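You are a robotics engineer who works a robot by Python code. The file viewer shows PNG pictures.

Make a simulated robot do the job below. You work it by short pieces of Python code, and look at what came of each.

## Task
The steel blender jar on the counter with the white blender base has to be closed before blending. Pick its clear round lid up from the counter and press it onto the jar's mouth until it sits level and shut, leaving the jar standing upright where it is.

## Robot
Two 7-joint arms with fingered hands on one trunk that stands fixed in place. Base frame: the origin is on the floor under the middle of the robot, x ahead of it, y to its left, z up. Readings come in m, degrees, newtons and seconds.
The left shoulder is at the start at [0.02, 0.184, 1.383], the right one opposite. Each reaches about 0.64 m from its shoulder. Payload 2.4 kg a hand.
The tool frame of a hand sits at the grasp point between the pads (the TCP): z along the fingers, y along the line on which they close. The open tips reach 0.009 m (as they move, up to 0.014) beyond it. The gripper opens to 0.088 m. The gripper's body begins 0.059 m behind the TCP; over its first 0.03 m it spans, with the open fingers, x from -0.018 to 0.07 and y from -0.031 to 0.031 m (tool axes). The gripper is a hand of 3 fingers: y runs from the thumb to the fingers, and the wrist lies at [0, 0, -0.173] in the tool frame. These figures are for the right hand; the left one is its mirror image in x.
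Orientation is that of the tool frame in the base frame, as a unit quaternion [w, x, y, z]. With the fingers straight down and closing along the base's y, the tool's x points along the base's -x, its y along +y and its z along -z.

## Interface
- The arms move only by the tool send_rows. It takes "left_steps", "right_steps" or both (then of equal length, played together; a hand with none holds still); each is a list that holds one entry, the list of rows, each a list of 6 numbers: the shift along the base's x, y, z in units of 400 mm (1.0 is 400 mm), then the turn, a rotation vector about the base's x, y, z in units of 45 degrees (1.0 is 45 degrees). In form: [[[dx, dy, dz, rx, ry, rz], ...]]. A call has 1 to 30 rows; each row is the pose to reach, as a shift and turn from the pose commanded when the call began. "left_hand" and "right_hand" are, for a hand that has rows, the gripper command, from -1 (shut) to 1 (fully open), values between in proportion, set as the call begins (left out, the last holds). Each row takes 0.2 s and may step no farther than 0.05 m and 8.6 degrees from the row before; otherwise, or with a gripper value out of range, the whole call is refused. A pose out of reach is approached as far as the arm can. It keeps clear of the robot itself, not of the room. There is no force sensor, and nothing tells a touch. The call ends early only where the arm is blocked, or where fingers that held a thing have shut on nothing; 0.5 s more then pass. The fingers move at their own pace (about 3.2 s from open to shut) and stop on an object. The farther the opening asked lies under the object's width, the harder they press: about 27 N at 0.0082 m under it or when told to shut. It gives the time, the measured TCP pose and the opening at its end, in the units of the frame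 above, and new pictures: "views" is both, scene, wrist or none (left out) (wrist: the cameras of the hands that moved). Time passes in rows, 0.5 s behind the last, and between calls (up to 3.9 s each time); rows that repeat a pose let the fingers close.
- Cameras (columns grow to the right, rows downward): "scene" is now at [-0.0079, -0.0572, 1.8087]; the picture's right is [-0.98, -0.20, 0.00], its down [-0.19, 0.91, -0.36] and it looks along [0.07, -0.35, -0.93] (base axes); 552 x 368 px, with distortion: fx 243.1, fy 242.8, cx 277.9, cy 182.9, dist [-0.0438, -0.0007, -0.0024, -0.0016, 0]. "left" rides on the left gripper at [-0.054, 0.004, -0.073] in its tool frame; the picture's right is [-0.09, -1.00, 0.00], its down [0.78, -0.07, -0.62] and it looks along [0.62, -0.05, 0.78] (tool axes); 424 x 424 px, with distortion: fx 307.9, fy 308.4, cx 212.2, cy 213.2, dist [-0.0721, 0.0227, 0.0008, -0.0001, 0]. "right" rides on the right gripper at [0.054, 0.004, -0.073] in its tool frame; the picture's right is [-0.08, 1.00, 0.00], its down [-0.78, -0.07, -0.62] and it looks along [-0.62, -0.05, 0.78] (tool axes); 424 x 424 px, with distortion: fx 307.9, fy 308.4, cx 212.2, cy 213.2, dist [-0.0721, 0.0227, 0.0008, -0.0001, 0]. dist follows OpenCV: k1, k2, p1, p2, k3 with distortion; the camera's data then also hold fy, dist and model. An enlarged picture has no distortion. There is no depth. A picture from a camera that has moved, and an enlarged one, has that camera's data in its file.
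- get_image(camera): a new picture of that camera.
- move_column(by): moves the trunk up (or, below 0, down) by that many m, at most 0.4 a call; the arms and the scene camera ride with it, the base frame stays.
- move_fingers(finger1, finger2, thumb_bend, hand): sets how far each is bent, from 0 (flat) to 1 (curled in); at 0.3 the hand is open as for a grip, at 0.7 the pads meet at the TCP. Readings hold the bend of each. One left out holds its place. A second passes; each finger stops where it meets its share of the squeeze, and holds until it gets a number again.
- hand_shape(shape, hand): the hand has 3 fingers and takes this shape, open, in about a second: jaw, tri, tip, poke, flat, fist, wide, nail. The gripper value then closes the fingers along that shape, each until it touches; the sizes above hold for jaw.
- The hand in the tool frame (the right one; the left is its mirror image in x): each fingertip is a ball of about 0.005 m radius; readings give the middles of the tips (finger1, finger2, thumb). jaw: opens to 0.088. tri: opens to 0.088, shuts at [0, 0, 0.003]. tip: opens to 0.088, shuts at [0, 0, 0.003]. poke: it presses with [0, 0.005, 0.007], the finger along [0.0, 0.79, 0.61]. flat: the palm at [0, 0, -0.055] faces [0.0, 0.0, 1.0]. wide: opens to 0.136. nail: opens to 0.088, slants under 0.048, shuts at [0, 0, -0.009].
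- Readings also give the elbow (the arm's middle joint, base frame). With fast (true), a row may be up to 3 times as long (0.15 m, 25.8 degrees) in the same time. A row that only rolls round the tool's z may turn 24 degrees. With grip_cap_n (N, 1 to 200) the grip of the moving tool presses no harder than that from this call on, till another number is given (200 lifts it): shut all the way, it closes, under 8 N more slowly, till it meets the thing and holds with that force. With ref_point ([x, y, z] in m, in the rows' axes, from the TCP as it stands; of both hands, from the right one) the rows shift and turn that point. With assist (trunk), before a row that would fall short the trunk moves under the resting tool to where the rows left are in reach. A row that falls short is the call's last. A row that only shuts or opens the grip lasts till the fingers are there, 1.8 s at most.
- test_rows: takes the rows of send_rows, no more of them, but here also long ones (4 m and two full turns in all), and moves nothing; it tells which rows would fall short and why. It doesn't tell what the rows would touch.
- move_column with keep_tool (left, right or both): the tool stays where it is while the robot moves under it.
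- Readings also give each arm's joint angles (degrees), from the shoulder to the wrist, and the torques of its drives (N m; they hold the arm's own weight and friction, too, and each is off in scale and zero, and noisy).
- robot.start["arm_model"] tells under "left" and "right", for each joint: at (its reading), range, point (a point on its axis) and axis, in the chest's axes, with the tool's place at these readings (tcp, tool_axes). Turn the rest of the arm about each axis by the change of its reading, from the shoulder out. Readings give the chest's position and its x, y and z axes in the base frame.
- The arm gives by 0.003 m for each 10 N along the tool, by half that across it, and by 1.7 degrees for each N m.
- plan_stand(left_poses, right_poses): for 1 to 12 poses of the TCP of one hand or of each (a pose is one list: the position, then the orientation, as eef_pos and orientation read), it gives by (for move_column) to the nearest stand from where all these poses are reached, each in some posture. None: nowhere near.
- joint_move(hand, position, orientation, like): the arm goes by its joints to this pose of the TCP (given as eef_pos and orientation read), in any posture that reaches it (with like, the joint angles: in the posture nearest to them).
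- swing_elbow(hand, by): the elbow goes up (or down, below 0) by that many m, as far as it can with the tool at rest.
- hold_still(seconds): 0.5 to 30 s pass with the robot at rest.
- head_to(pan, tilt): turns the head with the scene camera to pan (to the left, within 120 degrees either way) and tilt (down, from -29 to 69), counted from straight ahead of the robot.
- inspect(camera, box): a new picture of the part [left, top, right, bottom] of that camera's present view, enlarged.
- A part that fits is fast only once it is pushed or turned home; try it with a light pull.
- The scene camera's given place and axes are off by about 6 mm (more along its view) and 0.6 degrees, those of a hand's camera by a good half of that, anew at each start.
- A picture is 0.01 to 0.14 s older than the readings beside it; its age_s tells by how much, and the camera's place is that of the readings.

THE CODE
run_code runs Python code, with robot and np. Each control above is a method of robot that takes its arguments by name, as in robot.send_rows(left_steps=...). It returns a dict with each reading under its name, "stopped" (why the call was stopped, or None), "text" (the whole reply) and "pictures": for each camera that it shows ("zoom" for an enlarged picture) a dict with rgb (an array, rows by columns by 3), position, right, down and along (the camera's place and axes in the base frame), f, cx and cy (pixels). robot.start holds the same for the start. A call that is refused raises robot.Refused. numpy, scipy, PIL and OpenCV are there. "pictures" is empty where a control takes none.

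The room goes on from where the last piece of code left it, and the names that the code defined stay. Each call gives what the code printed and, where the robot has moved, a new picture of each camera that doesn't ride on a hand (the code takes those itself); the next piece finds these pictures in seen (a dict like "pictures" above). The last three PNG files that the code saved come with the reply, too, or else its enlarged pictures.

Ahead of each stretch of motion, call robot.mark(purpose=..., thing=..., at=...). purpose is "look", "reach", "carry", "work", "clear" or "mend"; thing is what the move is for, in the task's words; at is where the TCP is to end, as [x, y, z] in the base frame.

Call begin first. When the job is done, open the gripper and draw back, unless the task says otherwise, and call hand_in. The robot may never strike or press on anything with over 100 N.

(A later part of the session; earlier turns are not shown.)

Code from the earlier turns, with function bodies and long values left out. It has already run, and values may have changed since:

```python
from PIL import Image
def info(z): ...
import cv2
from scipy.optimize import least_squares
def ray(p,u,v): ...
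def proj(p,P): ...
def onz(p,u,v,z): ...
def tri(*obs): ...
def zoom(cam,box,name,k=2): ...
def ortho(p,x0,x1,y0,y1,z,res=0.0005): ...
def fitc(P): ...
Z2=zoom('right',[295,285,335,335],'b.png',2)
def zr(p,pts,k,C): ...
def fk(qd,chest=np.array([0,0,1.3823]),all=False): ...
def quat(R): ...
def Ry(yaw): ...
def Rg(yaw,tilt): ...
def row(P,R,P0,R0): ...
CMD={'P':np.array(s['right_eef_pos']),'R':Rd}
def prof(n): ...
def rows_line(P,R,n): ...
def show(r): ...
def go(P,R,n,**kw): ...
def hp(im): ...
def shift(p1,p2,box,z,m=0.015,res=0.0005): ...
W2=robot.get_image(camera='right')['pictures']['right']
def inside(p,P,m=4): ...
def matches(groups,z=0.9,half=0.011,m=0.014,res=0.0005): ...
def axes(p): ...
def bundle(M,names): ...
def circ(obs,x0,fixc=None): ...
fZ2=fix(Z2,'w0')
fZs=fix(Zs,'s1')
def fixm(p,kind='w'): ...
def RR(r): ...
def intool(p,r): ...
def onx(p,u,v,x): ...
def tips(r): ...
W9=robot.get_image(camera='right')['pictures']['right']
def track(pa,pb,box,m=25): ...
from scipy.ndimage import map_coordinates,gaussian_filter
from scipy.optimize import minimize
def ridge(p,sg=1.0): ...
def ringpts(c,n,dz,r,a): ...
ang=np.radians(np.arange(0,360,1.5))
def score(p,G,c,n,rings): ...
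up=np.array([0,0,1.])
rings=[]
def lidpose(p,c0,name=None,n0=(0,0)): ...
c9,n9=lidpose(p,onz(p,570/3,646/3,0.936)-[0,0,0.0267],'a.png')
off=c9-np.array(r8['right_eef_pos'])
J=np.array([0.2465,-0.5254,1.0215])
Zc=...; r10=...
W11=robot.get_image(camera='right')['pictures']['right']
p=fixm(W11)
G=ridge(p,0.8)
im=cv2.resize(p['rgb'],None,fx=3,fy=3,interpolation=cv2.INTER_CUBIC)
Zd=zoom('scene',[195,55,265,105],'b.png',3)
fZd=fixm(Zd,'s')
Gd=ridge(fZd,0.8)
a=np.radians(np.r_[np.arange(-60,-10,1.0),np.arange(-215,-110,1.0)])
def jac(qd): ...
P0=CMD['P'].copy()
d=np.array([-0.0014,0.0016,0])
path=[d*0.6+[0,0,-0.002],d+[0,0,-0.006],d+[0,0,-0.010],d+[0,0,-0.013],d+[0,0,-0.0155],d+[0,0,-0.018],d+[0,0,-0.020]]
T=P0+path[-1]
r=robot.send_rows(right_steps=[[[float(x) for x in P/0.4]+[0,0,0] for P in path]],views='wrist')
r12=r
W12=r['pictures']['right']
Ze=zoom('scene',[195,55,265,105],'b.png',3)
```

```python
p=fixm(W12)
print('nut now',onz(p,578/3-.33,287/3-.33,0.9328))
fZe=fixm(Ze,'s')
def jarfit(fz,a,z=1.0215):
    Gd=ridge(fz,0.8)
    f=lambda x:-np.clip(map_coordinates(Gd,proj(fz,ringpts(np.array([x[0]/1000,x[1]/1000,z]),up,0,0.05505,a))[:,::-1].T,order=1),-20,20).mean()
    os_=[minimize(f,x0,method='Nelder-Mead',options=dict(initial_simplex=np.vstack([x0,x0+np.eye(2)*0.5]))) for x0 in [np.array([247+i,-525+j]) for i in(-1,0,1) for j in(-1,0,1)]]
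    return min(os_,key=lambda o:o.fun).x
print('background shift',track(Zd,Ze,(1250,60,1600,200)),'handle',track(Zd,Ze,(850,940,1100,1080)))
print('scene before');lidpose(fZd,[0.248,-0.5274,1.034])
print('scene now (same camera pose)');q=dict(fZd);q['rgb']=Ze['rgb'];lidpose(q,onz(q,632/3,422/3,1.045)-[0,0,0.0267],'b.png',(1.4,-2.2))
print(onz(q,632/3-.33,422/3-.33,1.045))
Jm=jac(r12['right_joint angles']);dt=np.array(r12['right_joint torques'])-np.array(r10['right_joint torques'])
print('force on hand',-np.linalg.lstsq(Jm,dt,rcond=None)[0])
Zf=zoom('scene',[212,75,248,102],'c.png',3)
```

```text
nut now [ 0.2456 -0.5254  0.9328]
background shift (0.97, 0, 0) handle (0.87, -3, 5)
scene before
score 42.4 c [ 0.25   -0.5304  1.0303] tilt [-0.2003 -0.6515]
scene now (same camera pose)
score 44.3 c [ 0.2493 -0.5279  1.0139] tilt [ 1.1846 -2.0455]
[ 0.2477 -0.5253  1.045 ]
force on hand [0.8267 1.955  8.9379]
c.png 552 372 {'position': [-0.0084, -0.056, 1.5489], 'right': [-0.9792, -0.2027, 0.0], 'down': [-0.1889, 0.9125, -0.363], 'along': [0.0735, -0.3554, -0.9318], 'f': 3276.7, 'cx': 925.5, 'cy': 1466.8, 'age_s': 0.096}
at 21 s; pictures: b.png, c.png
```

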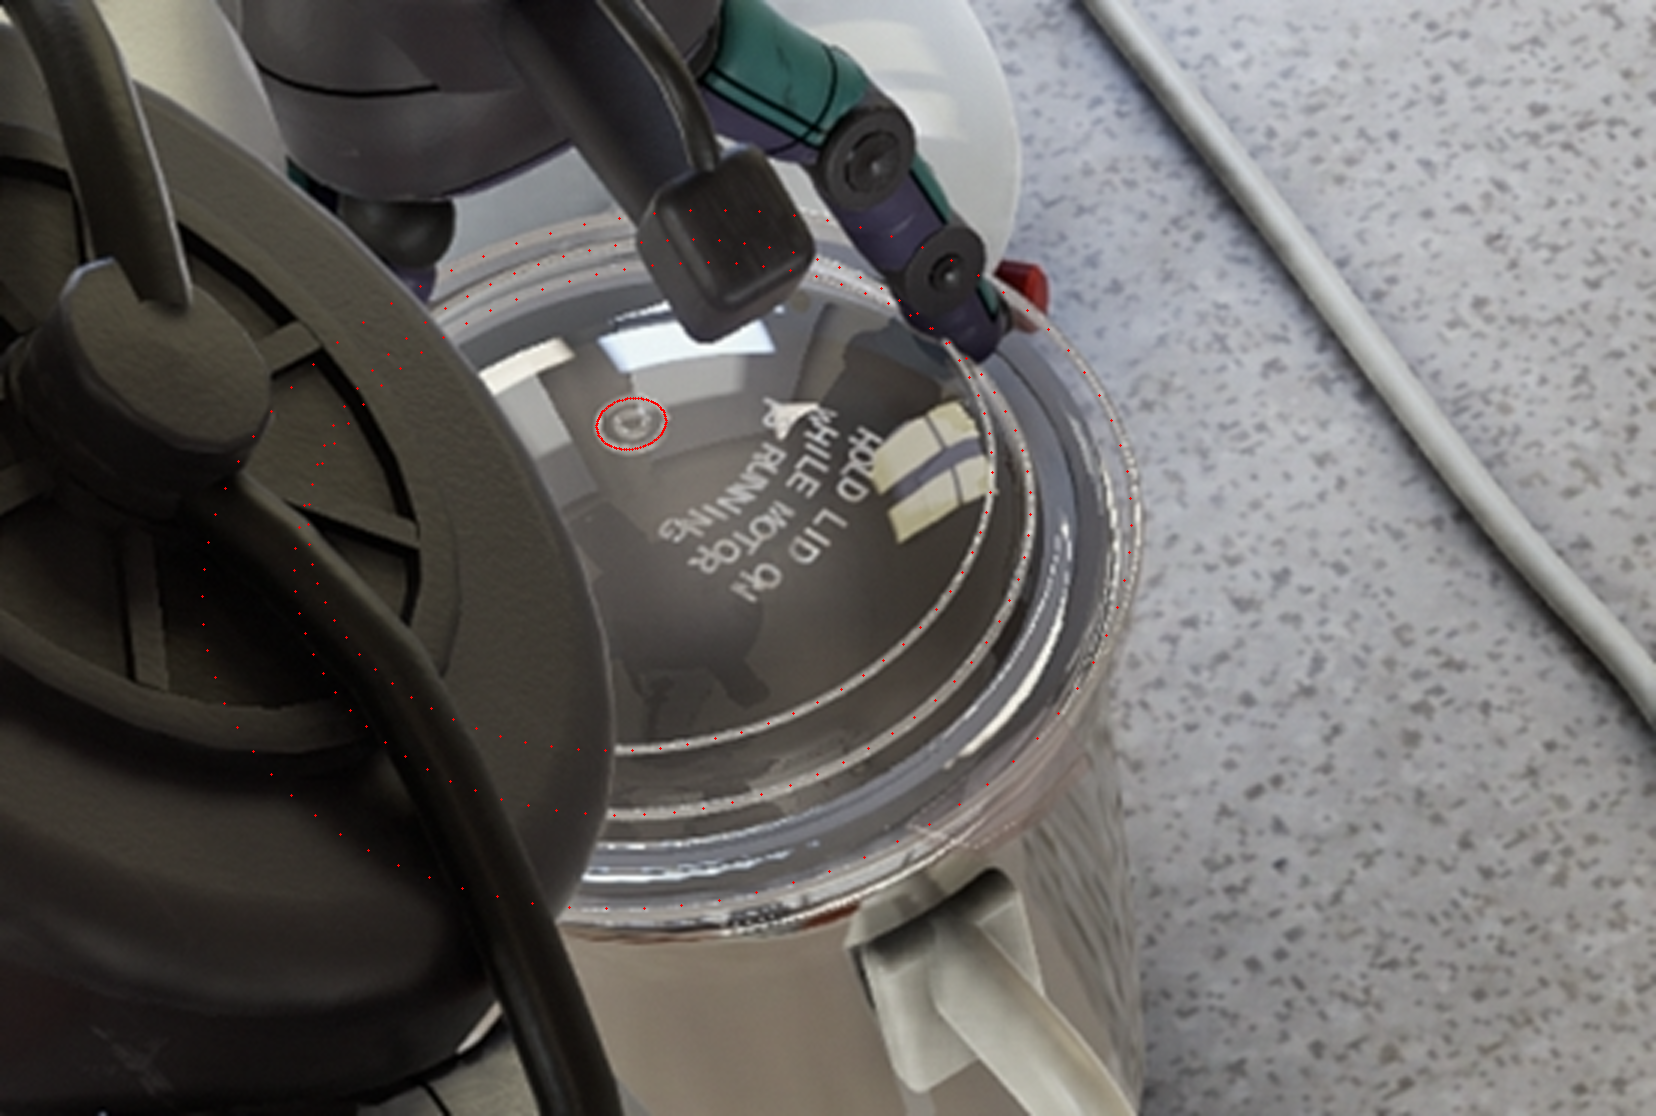

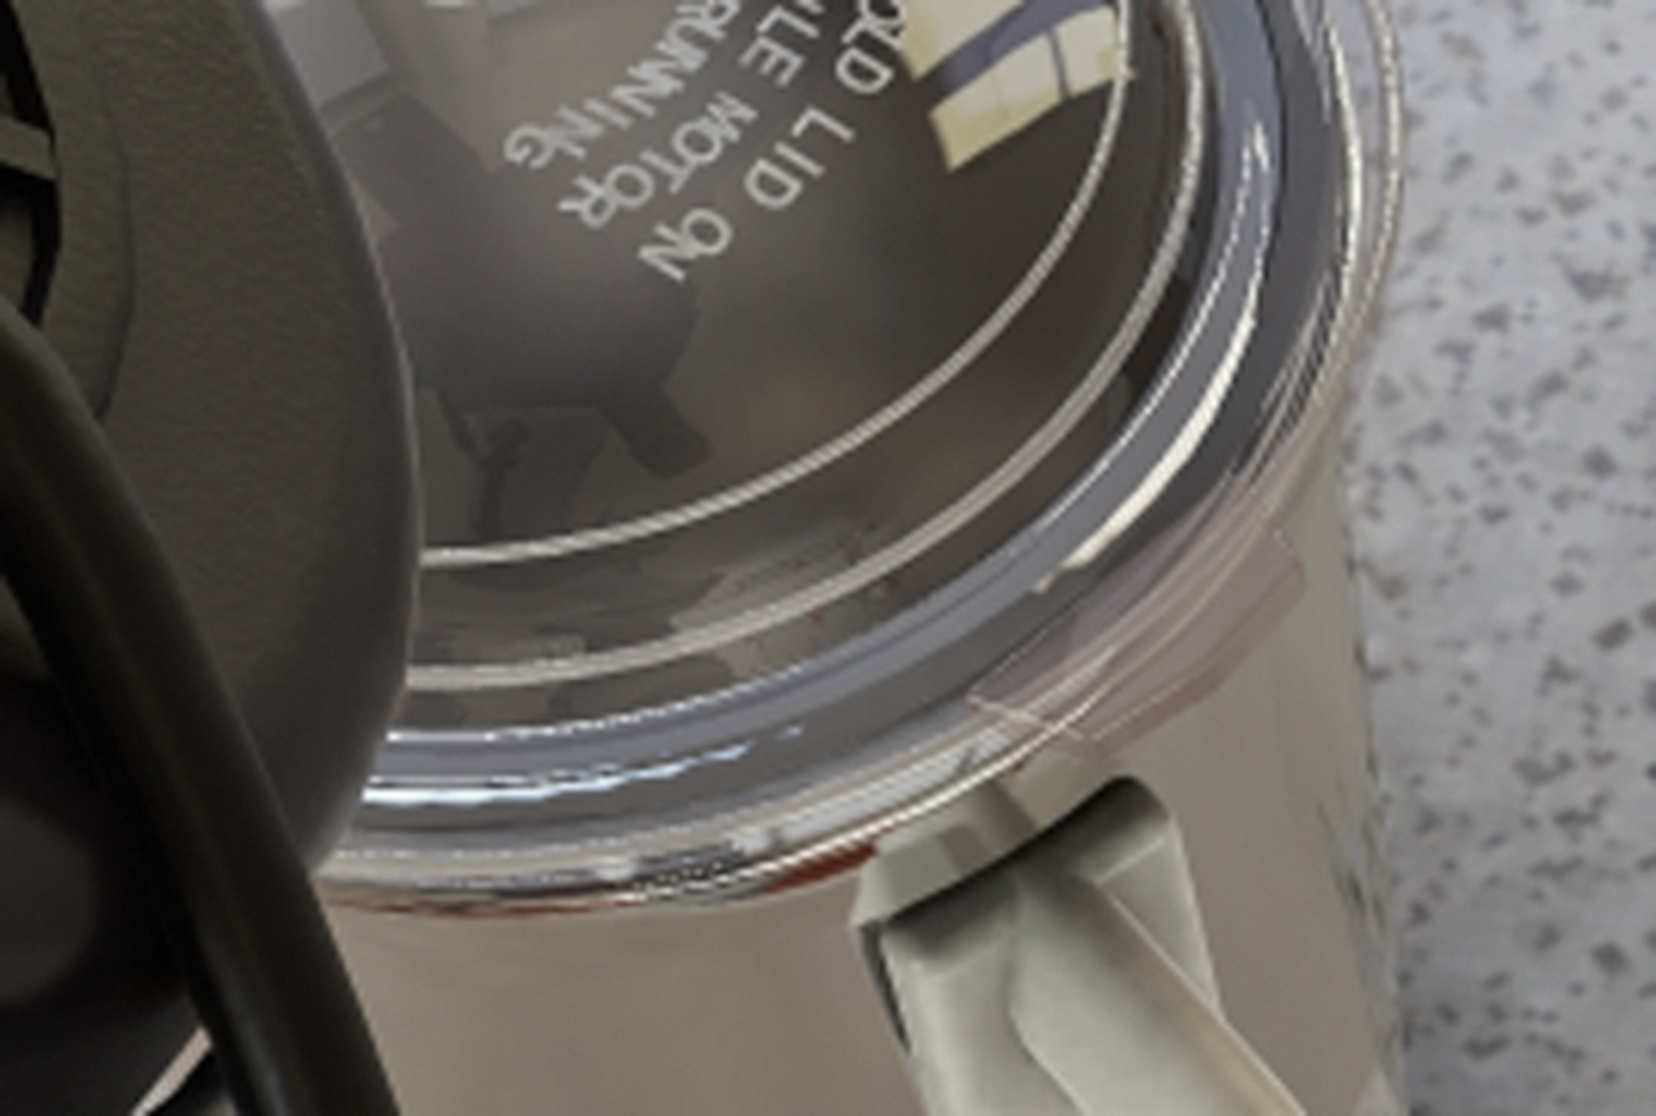

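```python
def rel(path,**kw):
    r=robot.send_rows(right_steps=[[[float(x)/0.4 for x in P]+[0,0,0] for P in path]],views='wrist',**kw)
    CMD['P']=CMD['P']+np.array(path[-1]) if not r['stopped'] else np.array(r['right_eef_pos'])
    show(r);print('cmd',CMD['P'])
    print('force on hand',-np.linalg.lstsq(jac(r['right_joint angles']),np.array(r['right_joint torques'])-np.array(r10['right_joint torques']),rcond=None)[0])
    return r
def check(r,c0=None):
    W=robot.get_image(camera='right')['pictures']['right']
    c,n=lidpose(fixm(W),np.array(r['right_eef_pos'])+off if c0 is None else c0,'a.png')
    Z=robot.inspect(camera='scene',box=[195,55,265,105])['pictures']['zoom']
    print('background shift',track(Zd,Z,(1250,60,1600,200)),'handle',track(Zd,Z,(850,940,1100,1080)))
    q=dict(fZd);q['rgb']=Z['rgb'];lidpose(q,[0.2495,-0.529,1.012])
    Image.fromarray(Z['rgb']).resize((1656,1116),Image.LANCZOS).save('b.png')
    return W,Z
robot.mark(purpose='work',thing='clear round lid',at=[float(x) for x in CMD['P']+[0.0008,-0.0022,-0.002]])
r13=rel([[0.0003,-0.0008,0.002],[0.0008,-0.0022,0.002],[0.0008,-0.0022,0.0],[0.0008,-0.0022,-0.002]])
W13,Z13=check(r13)
```

```text
stopped None
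clock 22.4
right_eef_pos [0.2491, -0.5202, 1.04]
right_orientation [0.008, 0.341, 0.94, 0.018]
right_opening 0.0756
right_bend [0.37, 0.37, 0.33]
right_fingertips [[0.008, 0.0421, 0.0012], [-0.0077, 0.0408, 0.0027], [-0.0001, -0.0512, 0.001]]
right_joint angles [123.0, 25.4, -76.9, 63.8, -127.5, 82.4, 47.2]
right_joint torques [1.95, -0.16, -0.06, 0.25, -0.28, -0.49, 0.04]
right_elbow [0.1937, -0.311, 1.2304]
chest position [-0.0003, -0.0002, 1.1227]
cmd [ 0.2499 -0.5214  1.0334]
force on hand [-0.3697  3.4792 13.8096]
score 56.7 c [ 0.2459 -0.5247  1.0193] tilt [ 1.592  -2.8812]
background shift (0.97, -1, 0) handle (0.89, -3, 0)
score 42.4 c [ 0.2491 -0.5278  1.0147] tilt [ 1.2345 -2.867 ]
at 22 s; pictures: scene, a.png, b.png
```

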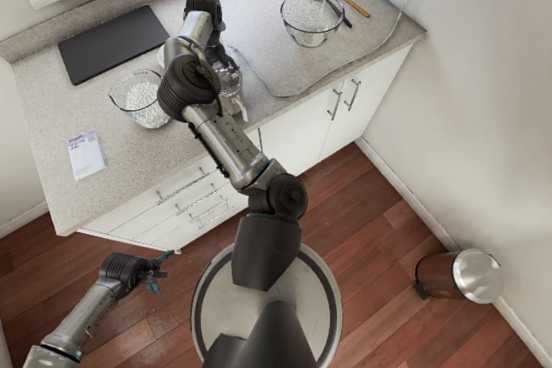

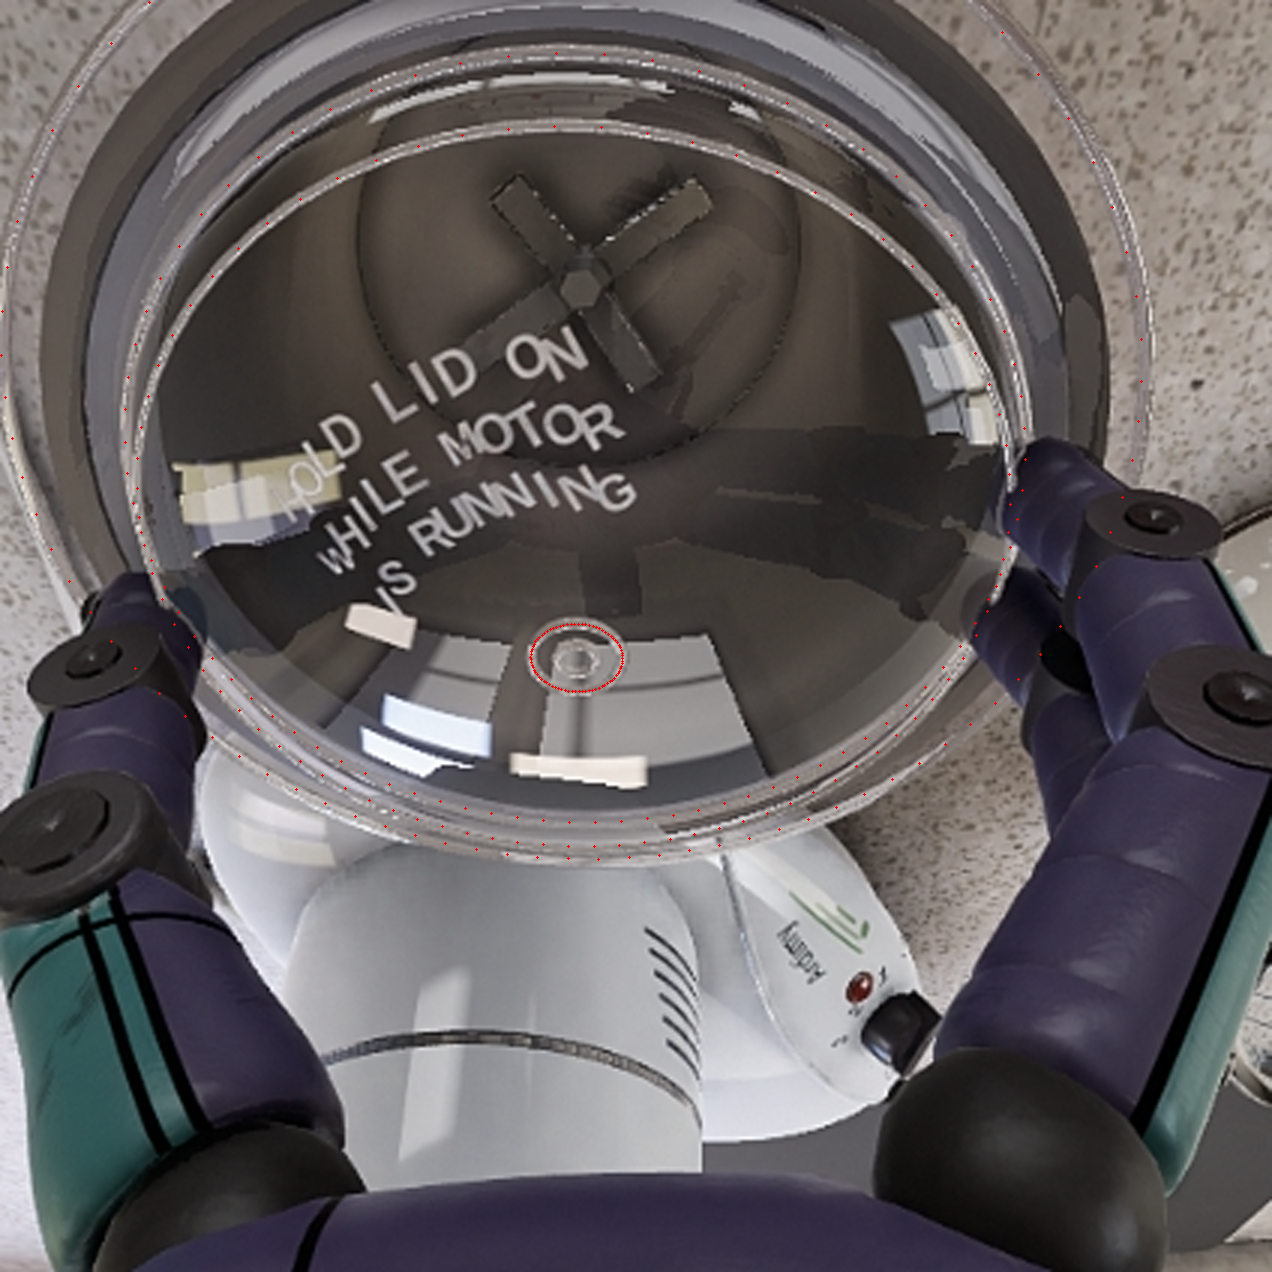

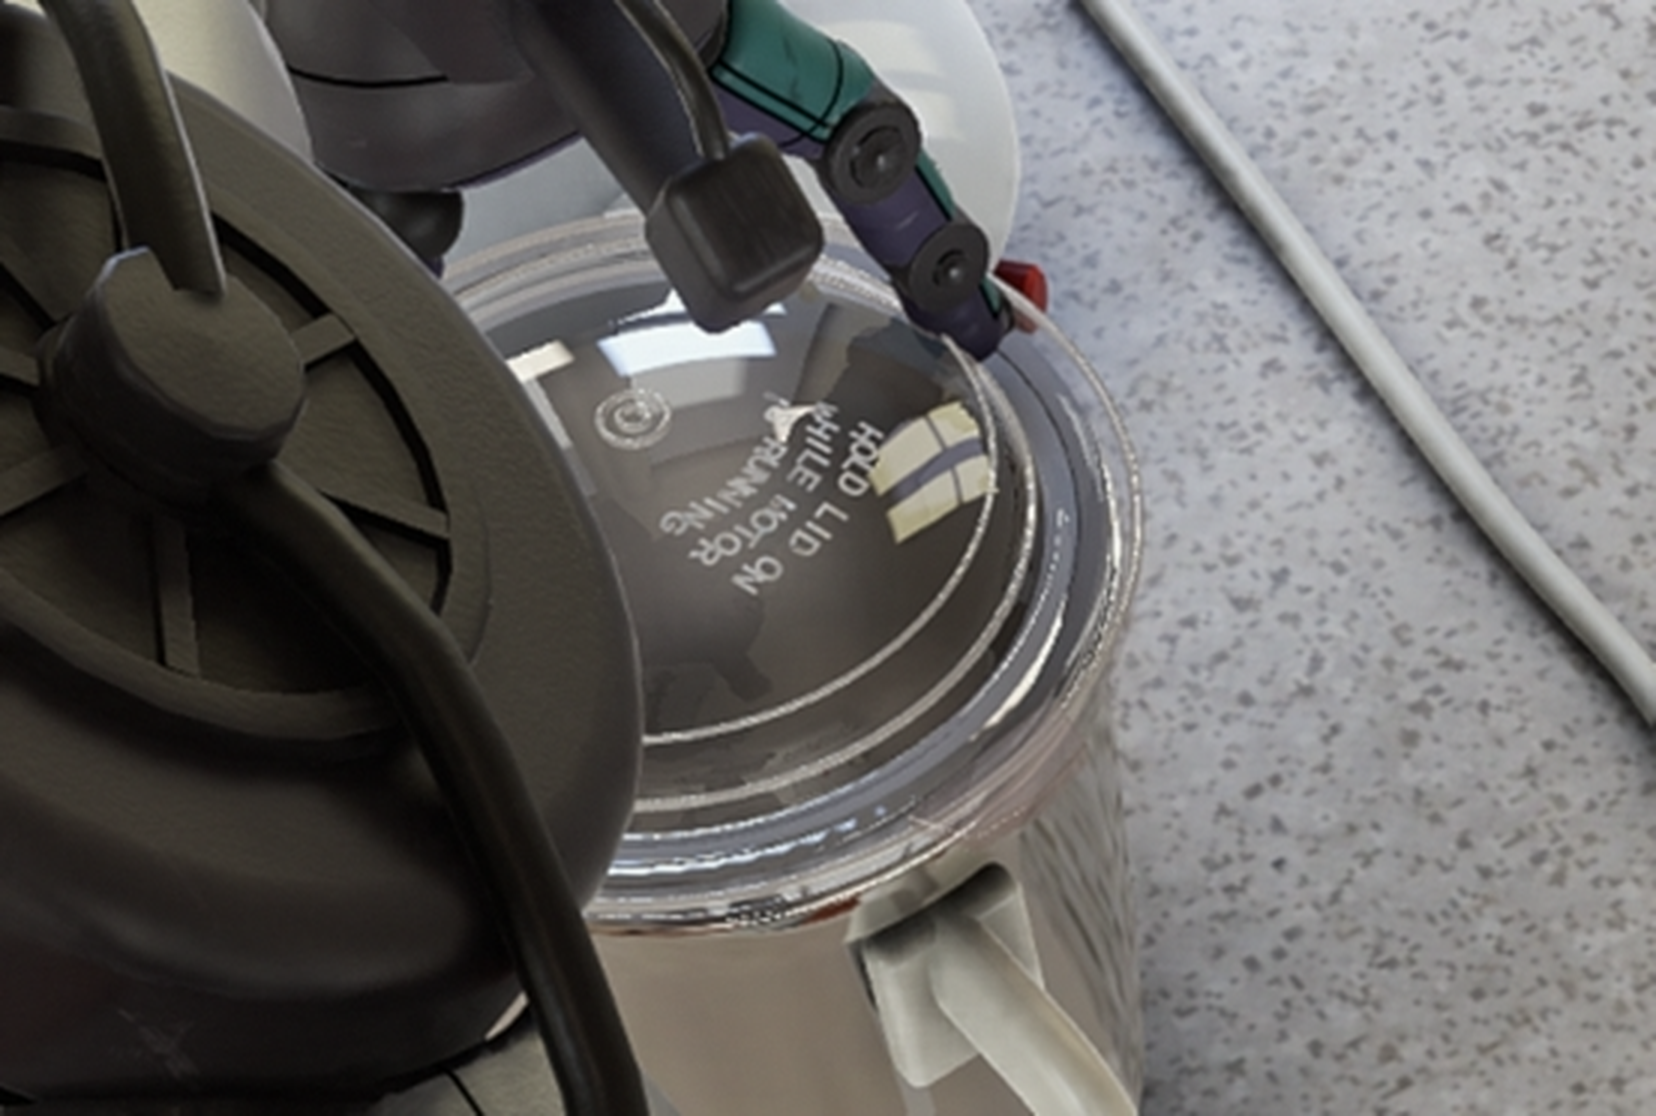

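```python
def zr2(obs):
    def res(x): return np.array([np.linalg.norm(onz(p,u/k-0.5+0.5/k,v/k-0.5+0.5/k,c[2]+x[0])[:2]-c[:2])-x[1] for p,c,pts,k in obs for u,v in pts])
    o=least_squares(res,[0.005,0.05]);return np.round(o.x*1000,1),np.round(np.abs(o.fun).max()*1000,1)
cW2=np.array([0.4604,-0.2842,0.8984]);p9=fixm(W9);p2=fixm(W2)
print('inner wall bottom',zr2([(p9,c9,[(600,780),(750,755),(850,690),(450,762)],3),(p2,cW2,[(680,630),(850,590),(960,480)],3)]))
print('dark outer',zr2([(p9,c9,[(45,370),(65,250),(130,110),(235,0),(865,0),(990,110),(1070,250),(1095,380)],3)]))
print('dark inner line',zr2([(p9,c9,[(88,380),(110,250),(190,115),(355,0),(755,0),(920,100),(1020,250),(1053,380)],3)]))
Image.fromarray(Zd['rgb'][130:330,180:400]).resize((1320,1200),Image.BICUBIC).save('a.png')
im=Z2['rgb'][40:400,70:370].astype(float);im=np.clip((im/255)**0.6*255,0,255).astype(np.uint8)
im=cv2.resize(im,None,fx=4,fy=4,interpolation=cv2.INTER_CUBIC)
cL=np.array([0.4600,-0.2840,0.8984])
for dz,rr_,col in ((0,0.059,(255,0,0)),(0,0.052,(0,255,0)),(0.0074,0.0593,(0,0,255))):
    for u,v in (proj(fZ2,ringpts(cL,up,dz,rr_,ang[::2]))-[70,40])*4+1.5: cv2.circle(im,(int(u),int(v)),2,col,-1)
Image.fromarray(im).save('b.png')
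Zg=zoom('right',[0,60,110,220],'c.png',3)
```

```text
inner wall bottom (array([ 1.5, 46.2]), np.float64(0.9))
dark outer (array([ 6.5, 56.2]), np.float64(0.4))
dark inner line (array([ 5. , 52.7]), np.float64(0.2))
c.png 424 424 {'position': [0.2096, -0.4854, 1.1123], 'right': [0.7022, 0.7109, 0.0382], 'down': [0.5405, -0.5674, 0.6212], 'along': [0.4632, -0.4156, -0.7828], 'f': 781.6, 'cx': 572.1, 'cy': 406.3, 'age_s': 0.084}
at 22 s; pictures: a.png, b.png, c.png
```

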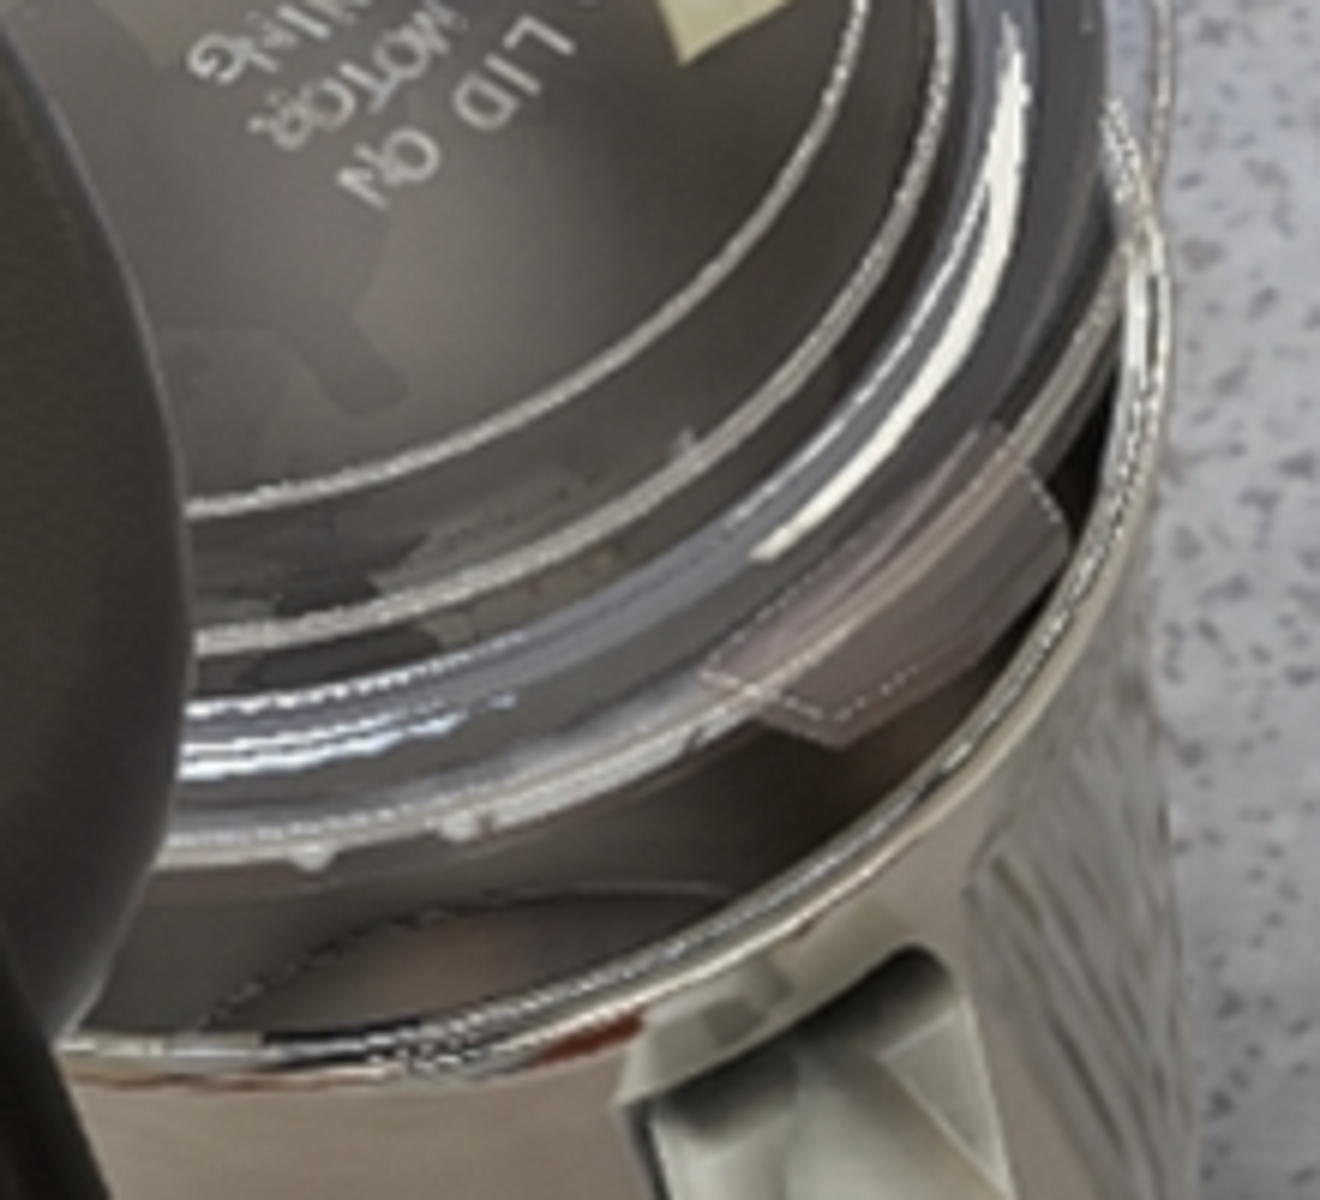

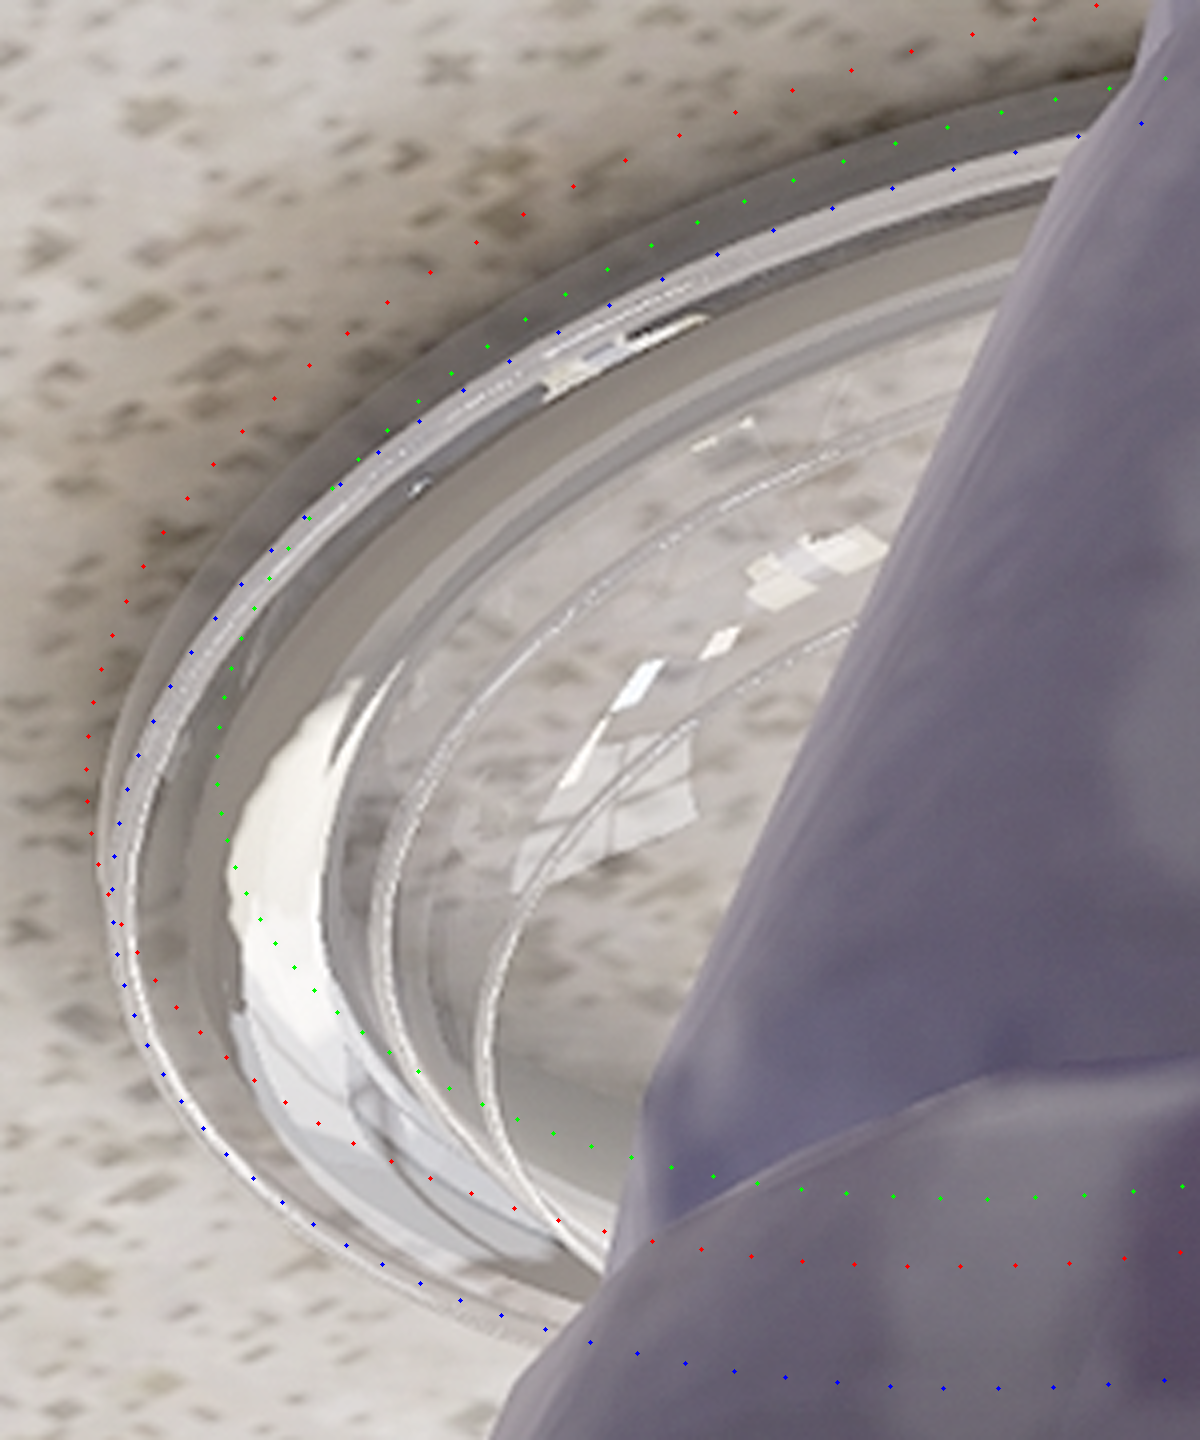

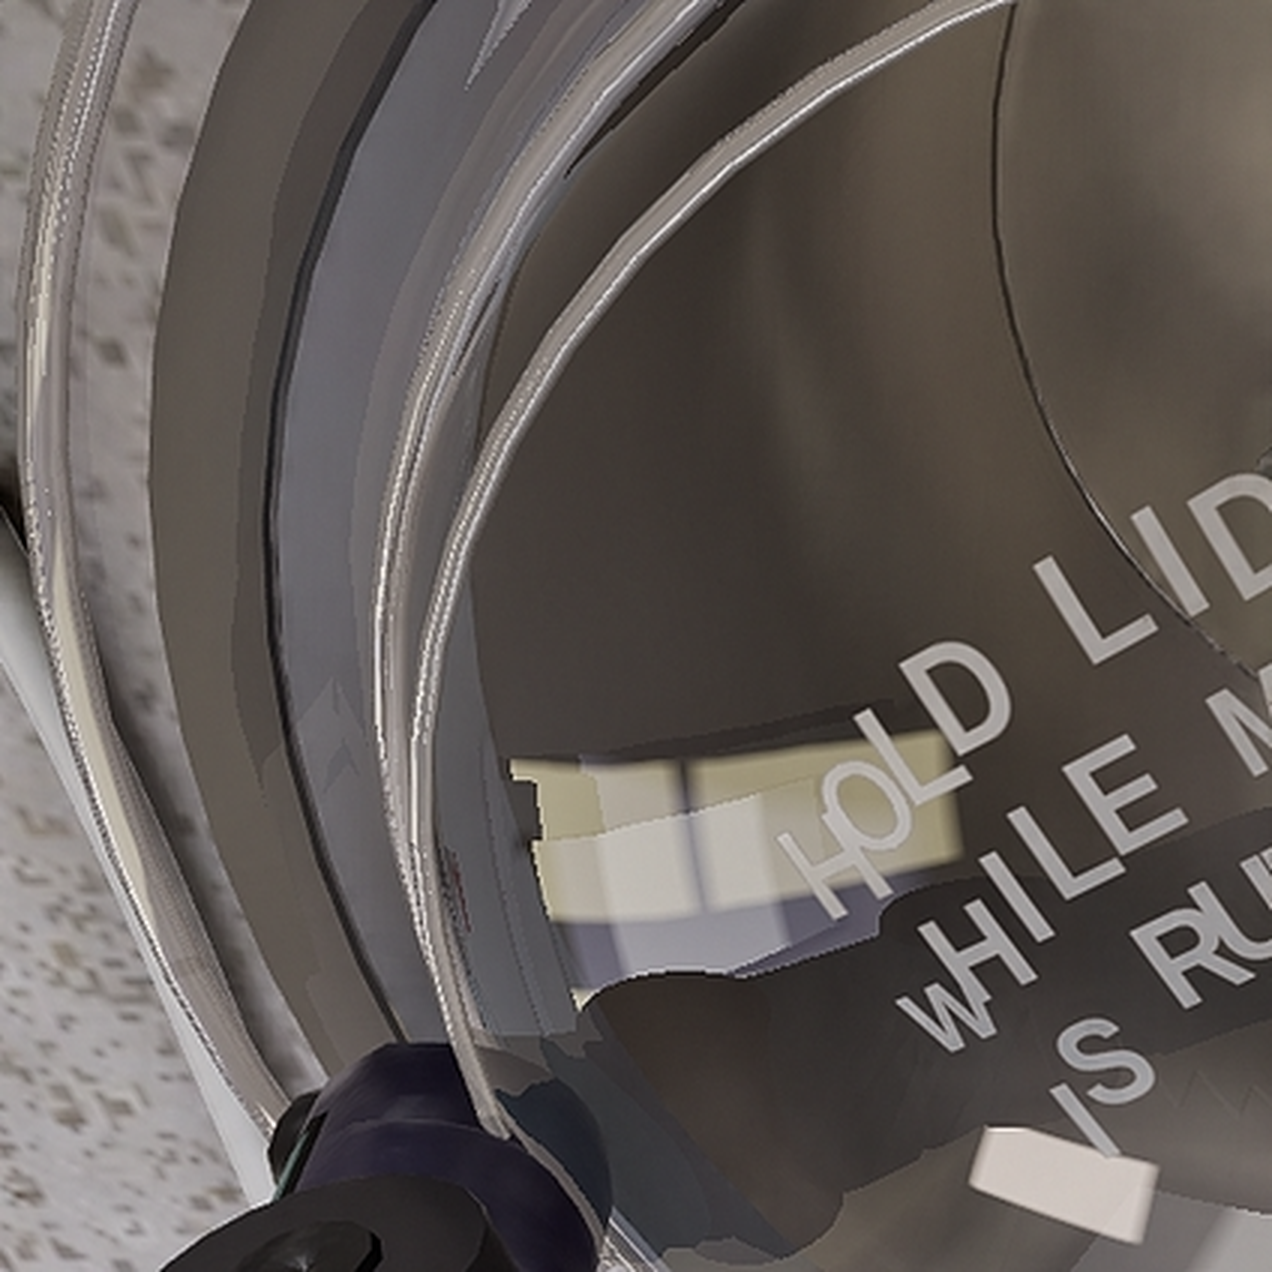

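```python
robot.mark(purpose='work',thing='clear round lid',at=[float(x) for x in CMD['P']+[0.0004,-0.0008,0.0062]])
r14=rel([[0,0,0.004],[0,0,0.0065],[0.0004,-0.0008,0.0062]])
W14,Z14=check(r14)
```

```text
stopped None
clock 23.3
right_eef_pos [0.2499, -0.5226, 1.0401]
right_orientation [0.007, 0.341, 0.94, 0.014]
right_opening 0.0744
right_bend [0.39, 0.4, 0.33]
right_fingertips [[0.0081, 0.0401, 0.0029], [-0.0078, 0.0388, 0.0036], [-0.0004, -0.0495, 0.0014]]
right_joint angles [122.8, 25.5, -77.2, 62.9, -127.7, 82.6, 47.7]
right_joint torques [4.35, -2.97, -1.96, -0.63, -0.04, -0.16, 0.05]
right_elbow [0.1947, -0.3094, 1.2306]
chest position [0.0, -0.0006, 1.1234]
cmd [ 0.2503 -0.5222  1.0396]
force on hand [0.5982 0.5563 1.6404]
score 55.0 c [ 0.2454 -0.5277  1.0168] tilt [ 3.6478 -3.8663]
background shift (0.97, 0, -1) handle (0.87, 1, -4)
score 20.1 c [ 0.2468 -0.5553  1.0046] tilt [10.7782 15.3503]
at 23 s; pictures: scene, a.png, b.png
```

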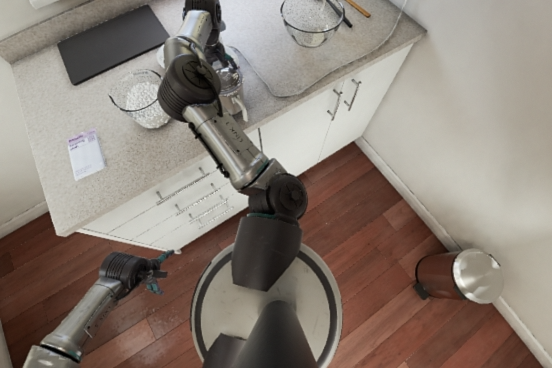

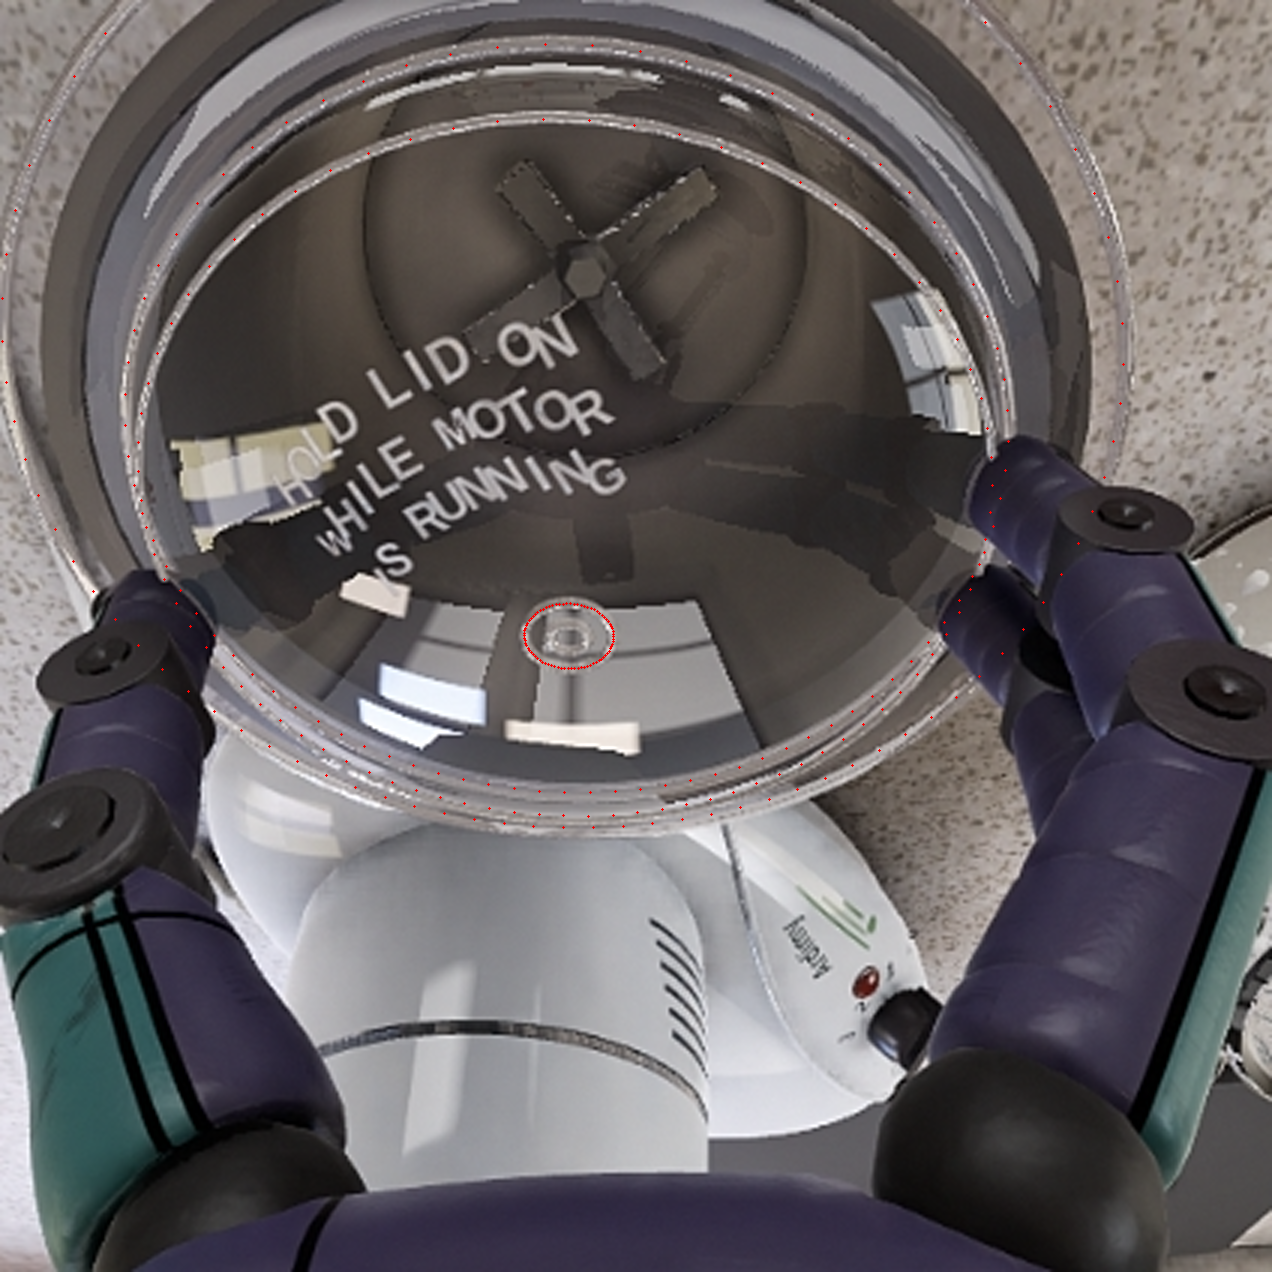

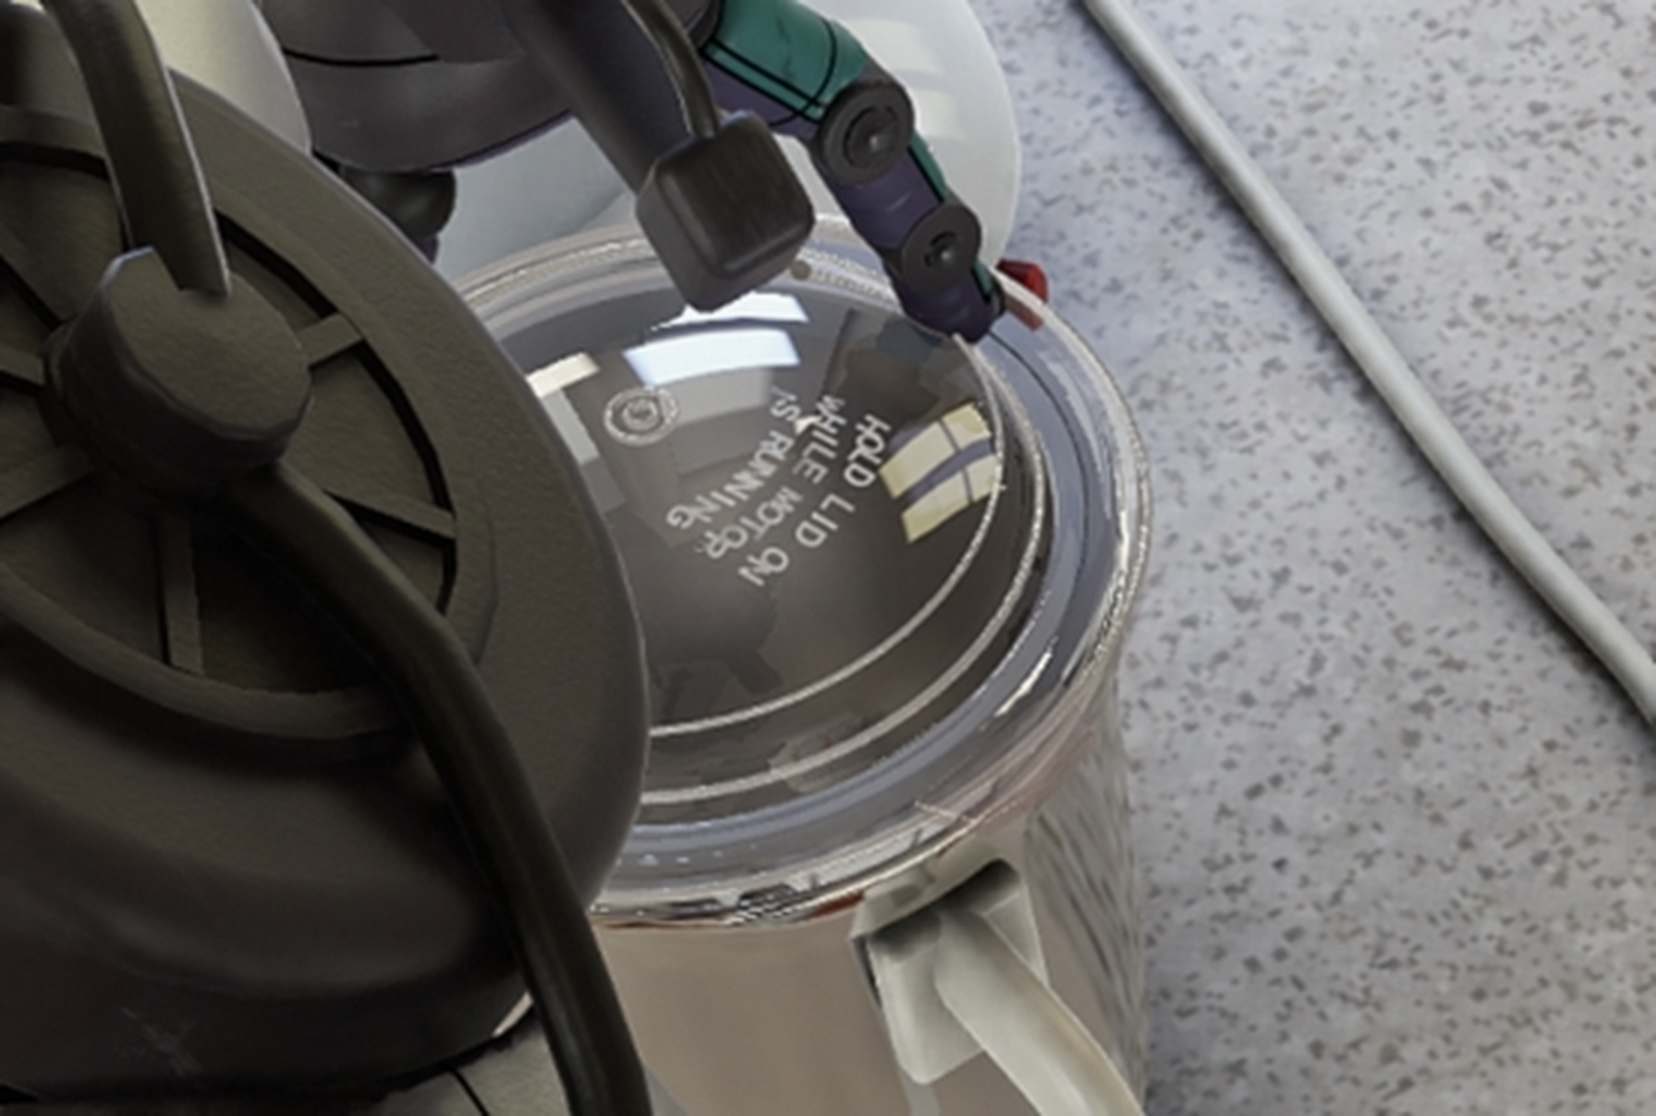

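```python
W15=robot.get_image(camera='right')['pictures']['right'];print('creep',track(W14,W15,(400,300,640,520)))
Z15=robot.inspect(camera='scene',box=[195,55,265,105])['pictures']['zoom']
def jointfit(W,Z,x0):
    p=fixm(W);q=dict(fZd);q['rgb']=Z['rgb']
    print(' wrist',end=' ');c,n=lidpose(p,x0[:3],None,x0[3:])
    x=np.r_[c*1000+[1,0,0],np.degrees(n[:2]/n[2])]
    G=ridge(q,1.0)
    f=lambda y:-score(q,G,np.array([y[0]/1000,y[1]/1000,c[2]]),np.array([np.radians(y[2]),np.radians(y[3]),1]),rings)
    os_=[minimize(f,y,method='Nelder-Mead',options=dict(initial_simplex=np.vstack([y,y+np.eye(4)*0.5]))) for y in [x[[0,1,3,4]]+[i,j,0,0] for i in(0,1) for j in (-2,-1,0,1)]]
    o=min(os_,key=lambda o:o.fun);print(' scene at that z',o.x,round(-o.fun,1))
    # jar floor circle in the hand picture
    G=-ridge(p,0.8);a=np.radians(np.arange(-130,130,1.0))
    f=lambda x:-np.clip(map_coordinates(G,proj(p,ringpts(x/1000,up,0,0.0395,a))[:,::-1].T,order=1),-4,8).mean()
    os_=[minimize(f,x0,method='Nelder-Mead',options=dict(initial_simplex=np.vstack([x0,x0+np.eye(3)*0.7]))) for x0 in [np.array([246+i,-526.5+j,k]) for i in(-1,1) for j in(-1,1) for k in (915,920,925,930,935)]]
    o=min(os_,key=lambda o:o.fun);print(' floor',o.x,round(-o.fun,1),'lid-floor',c*1000-o.x)
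for nm,W,Z,x0 in (('hover',W11,Zd,[0.2464,-0.5279,1.0354,0,0]),('12',W12,Ze,[0.2456,-0.5228,1.0193,1.4,-2.3]),('13',W13,Z13,[0.2459,-0.5247,1.0193,1.6,-2.9]),('15',W15,Z15,[0.2454,-0.5277,1.0168,3.6,-3.9])):
    print(nm);jointfit(W,Z,np.array(x0))
Zh=zoom('scene',[215,60,250,100],'a.png',3)
Zi=zoom('right',[60,190,220,300],'b.png',3)
Zk=zoom('right',[180,180,340,300],'c.png',3)
```

```text
creep (1.0, 0, 0)
hover
 wrist score 49.4 c [ 0.2464 -0.5279  1.0354] tilt [ 0.1563 -0.312 ]
 scene at that z [ 247.3669 -525.1189    0.0705   -1.3848] 39.5
 floor [ 242.0763 -523.3988  942.9735] 4.7 lid-floor [ 4.3184 -4.544  92.4747]
12
 wrist score 60.1 c [ 0.2456 -0.5228  1.0193] tilt [ 1.3722 -2.2658]
 scene at that z [ 246.8229 -522.6713    1.2718   -2.7531] 41.7
 floor [ 241.9914 -521.245   942.3624] 4.9 lid-floor [ 3.5697 -1.5471 76.9426]
13
 wrist score 56.7 c [ 0.2459 -0.5247  1.0193] tilt [ 1.599  -2.8811]
 scene at that z [ 246.9852 -523.2875    1.2581   -3.5516] 39.6
 floor [ 242.2764 -522.881   942.4625] 4.8 lid-floor [ 3.6304 -1.8081 76.8144]
15
 wrist score 55.1 c [ 0.2454 -0.5277  1.0168] tilt [ 3.6498 -3.8546]
 scene at that z [ 246.6526 -526.039     2.9727   -3.9624] 37.8
 floor [ 242.2332 -524.6234  941.2213] 4.8 lid-floor [ 3.1928 -3.0709 75.5718]
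a.png 552 372 {'position': [-0.0079, -0.0568, 1.5487], 'right': [-0.9792, -0.2027, 0.0002], 'down': [-0.189, 0.9127, -0.3624], 'along': [0.0732, -0.3549, -0.932], 'f': 2203.9, 'cx': 690.5, 'cy': 1126.7, 'age_s': 0.1}
b.png 424 424 {'position': [0.2112, -0.4878, 1.1131], 'right': [0.7029, 0.7106, 0.028], 'down': [0.5451, -0.5636, 0.6206], 'along': [0.4568, -0.4211, -0.7835], 'f': 799.2, 'cx': 403.5, 'cy': 127.8, 'age_s': 0.08}
c.png 424 424 {'position': [0.2112, -0.4878, 1.1131], 'right': [0.7029, 0.7106, 0.028], 'down': [0.5451, -0.5636, 0.6206], 'along': [0.4568, -0.4211, -0.7835], 'f': 804.2, 'cx': 84.5, 'cy': 140.8, 'age_s': 0.08}
at 23 s; pictures: a.png, b.png, c.png
```

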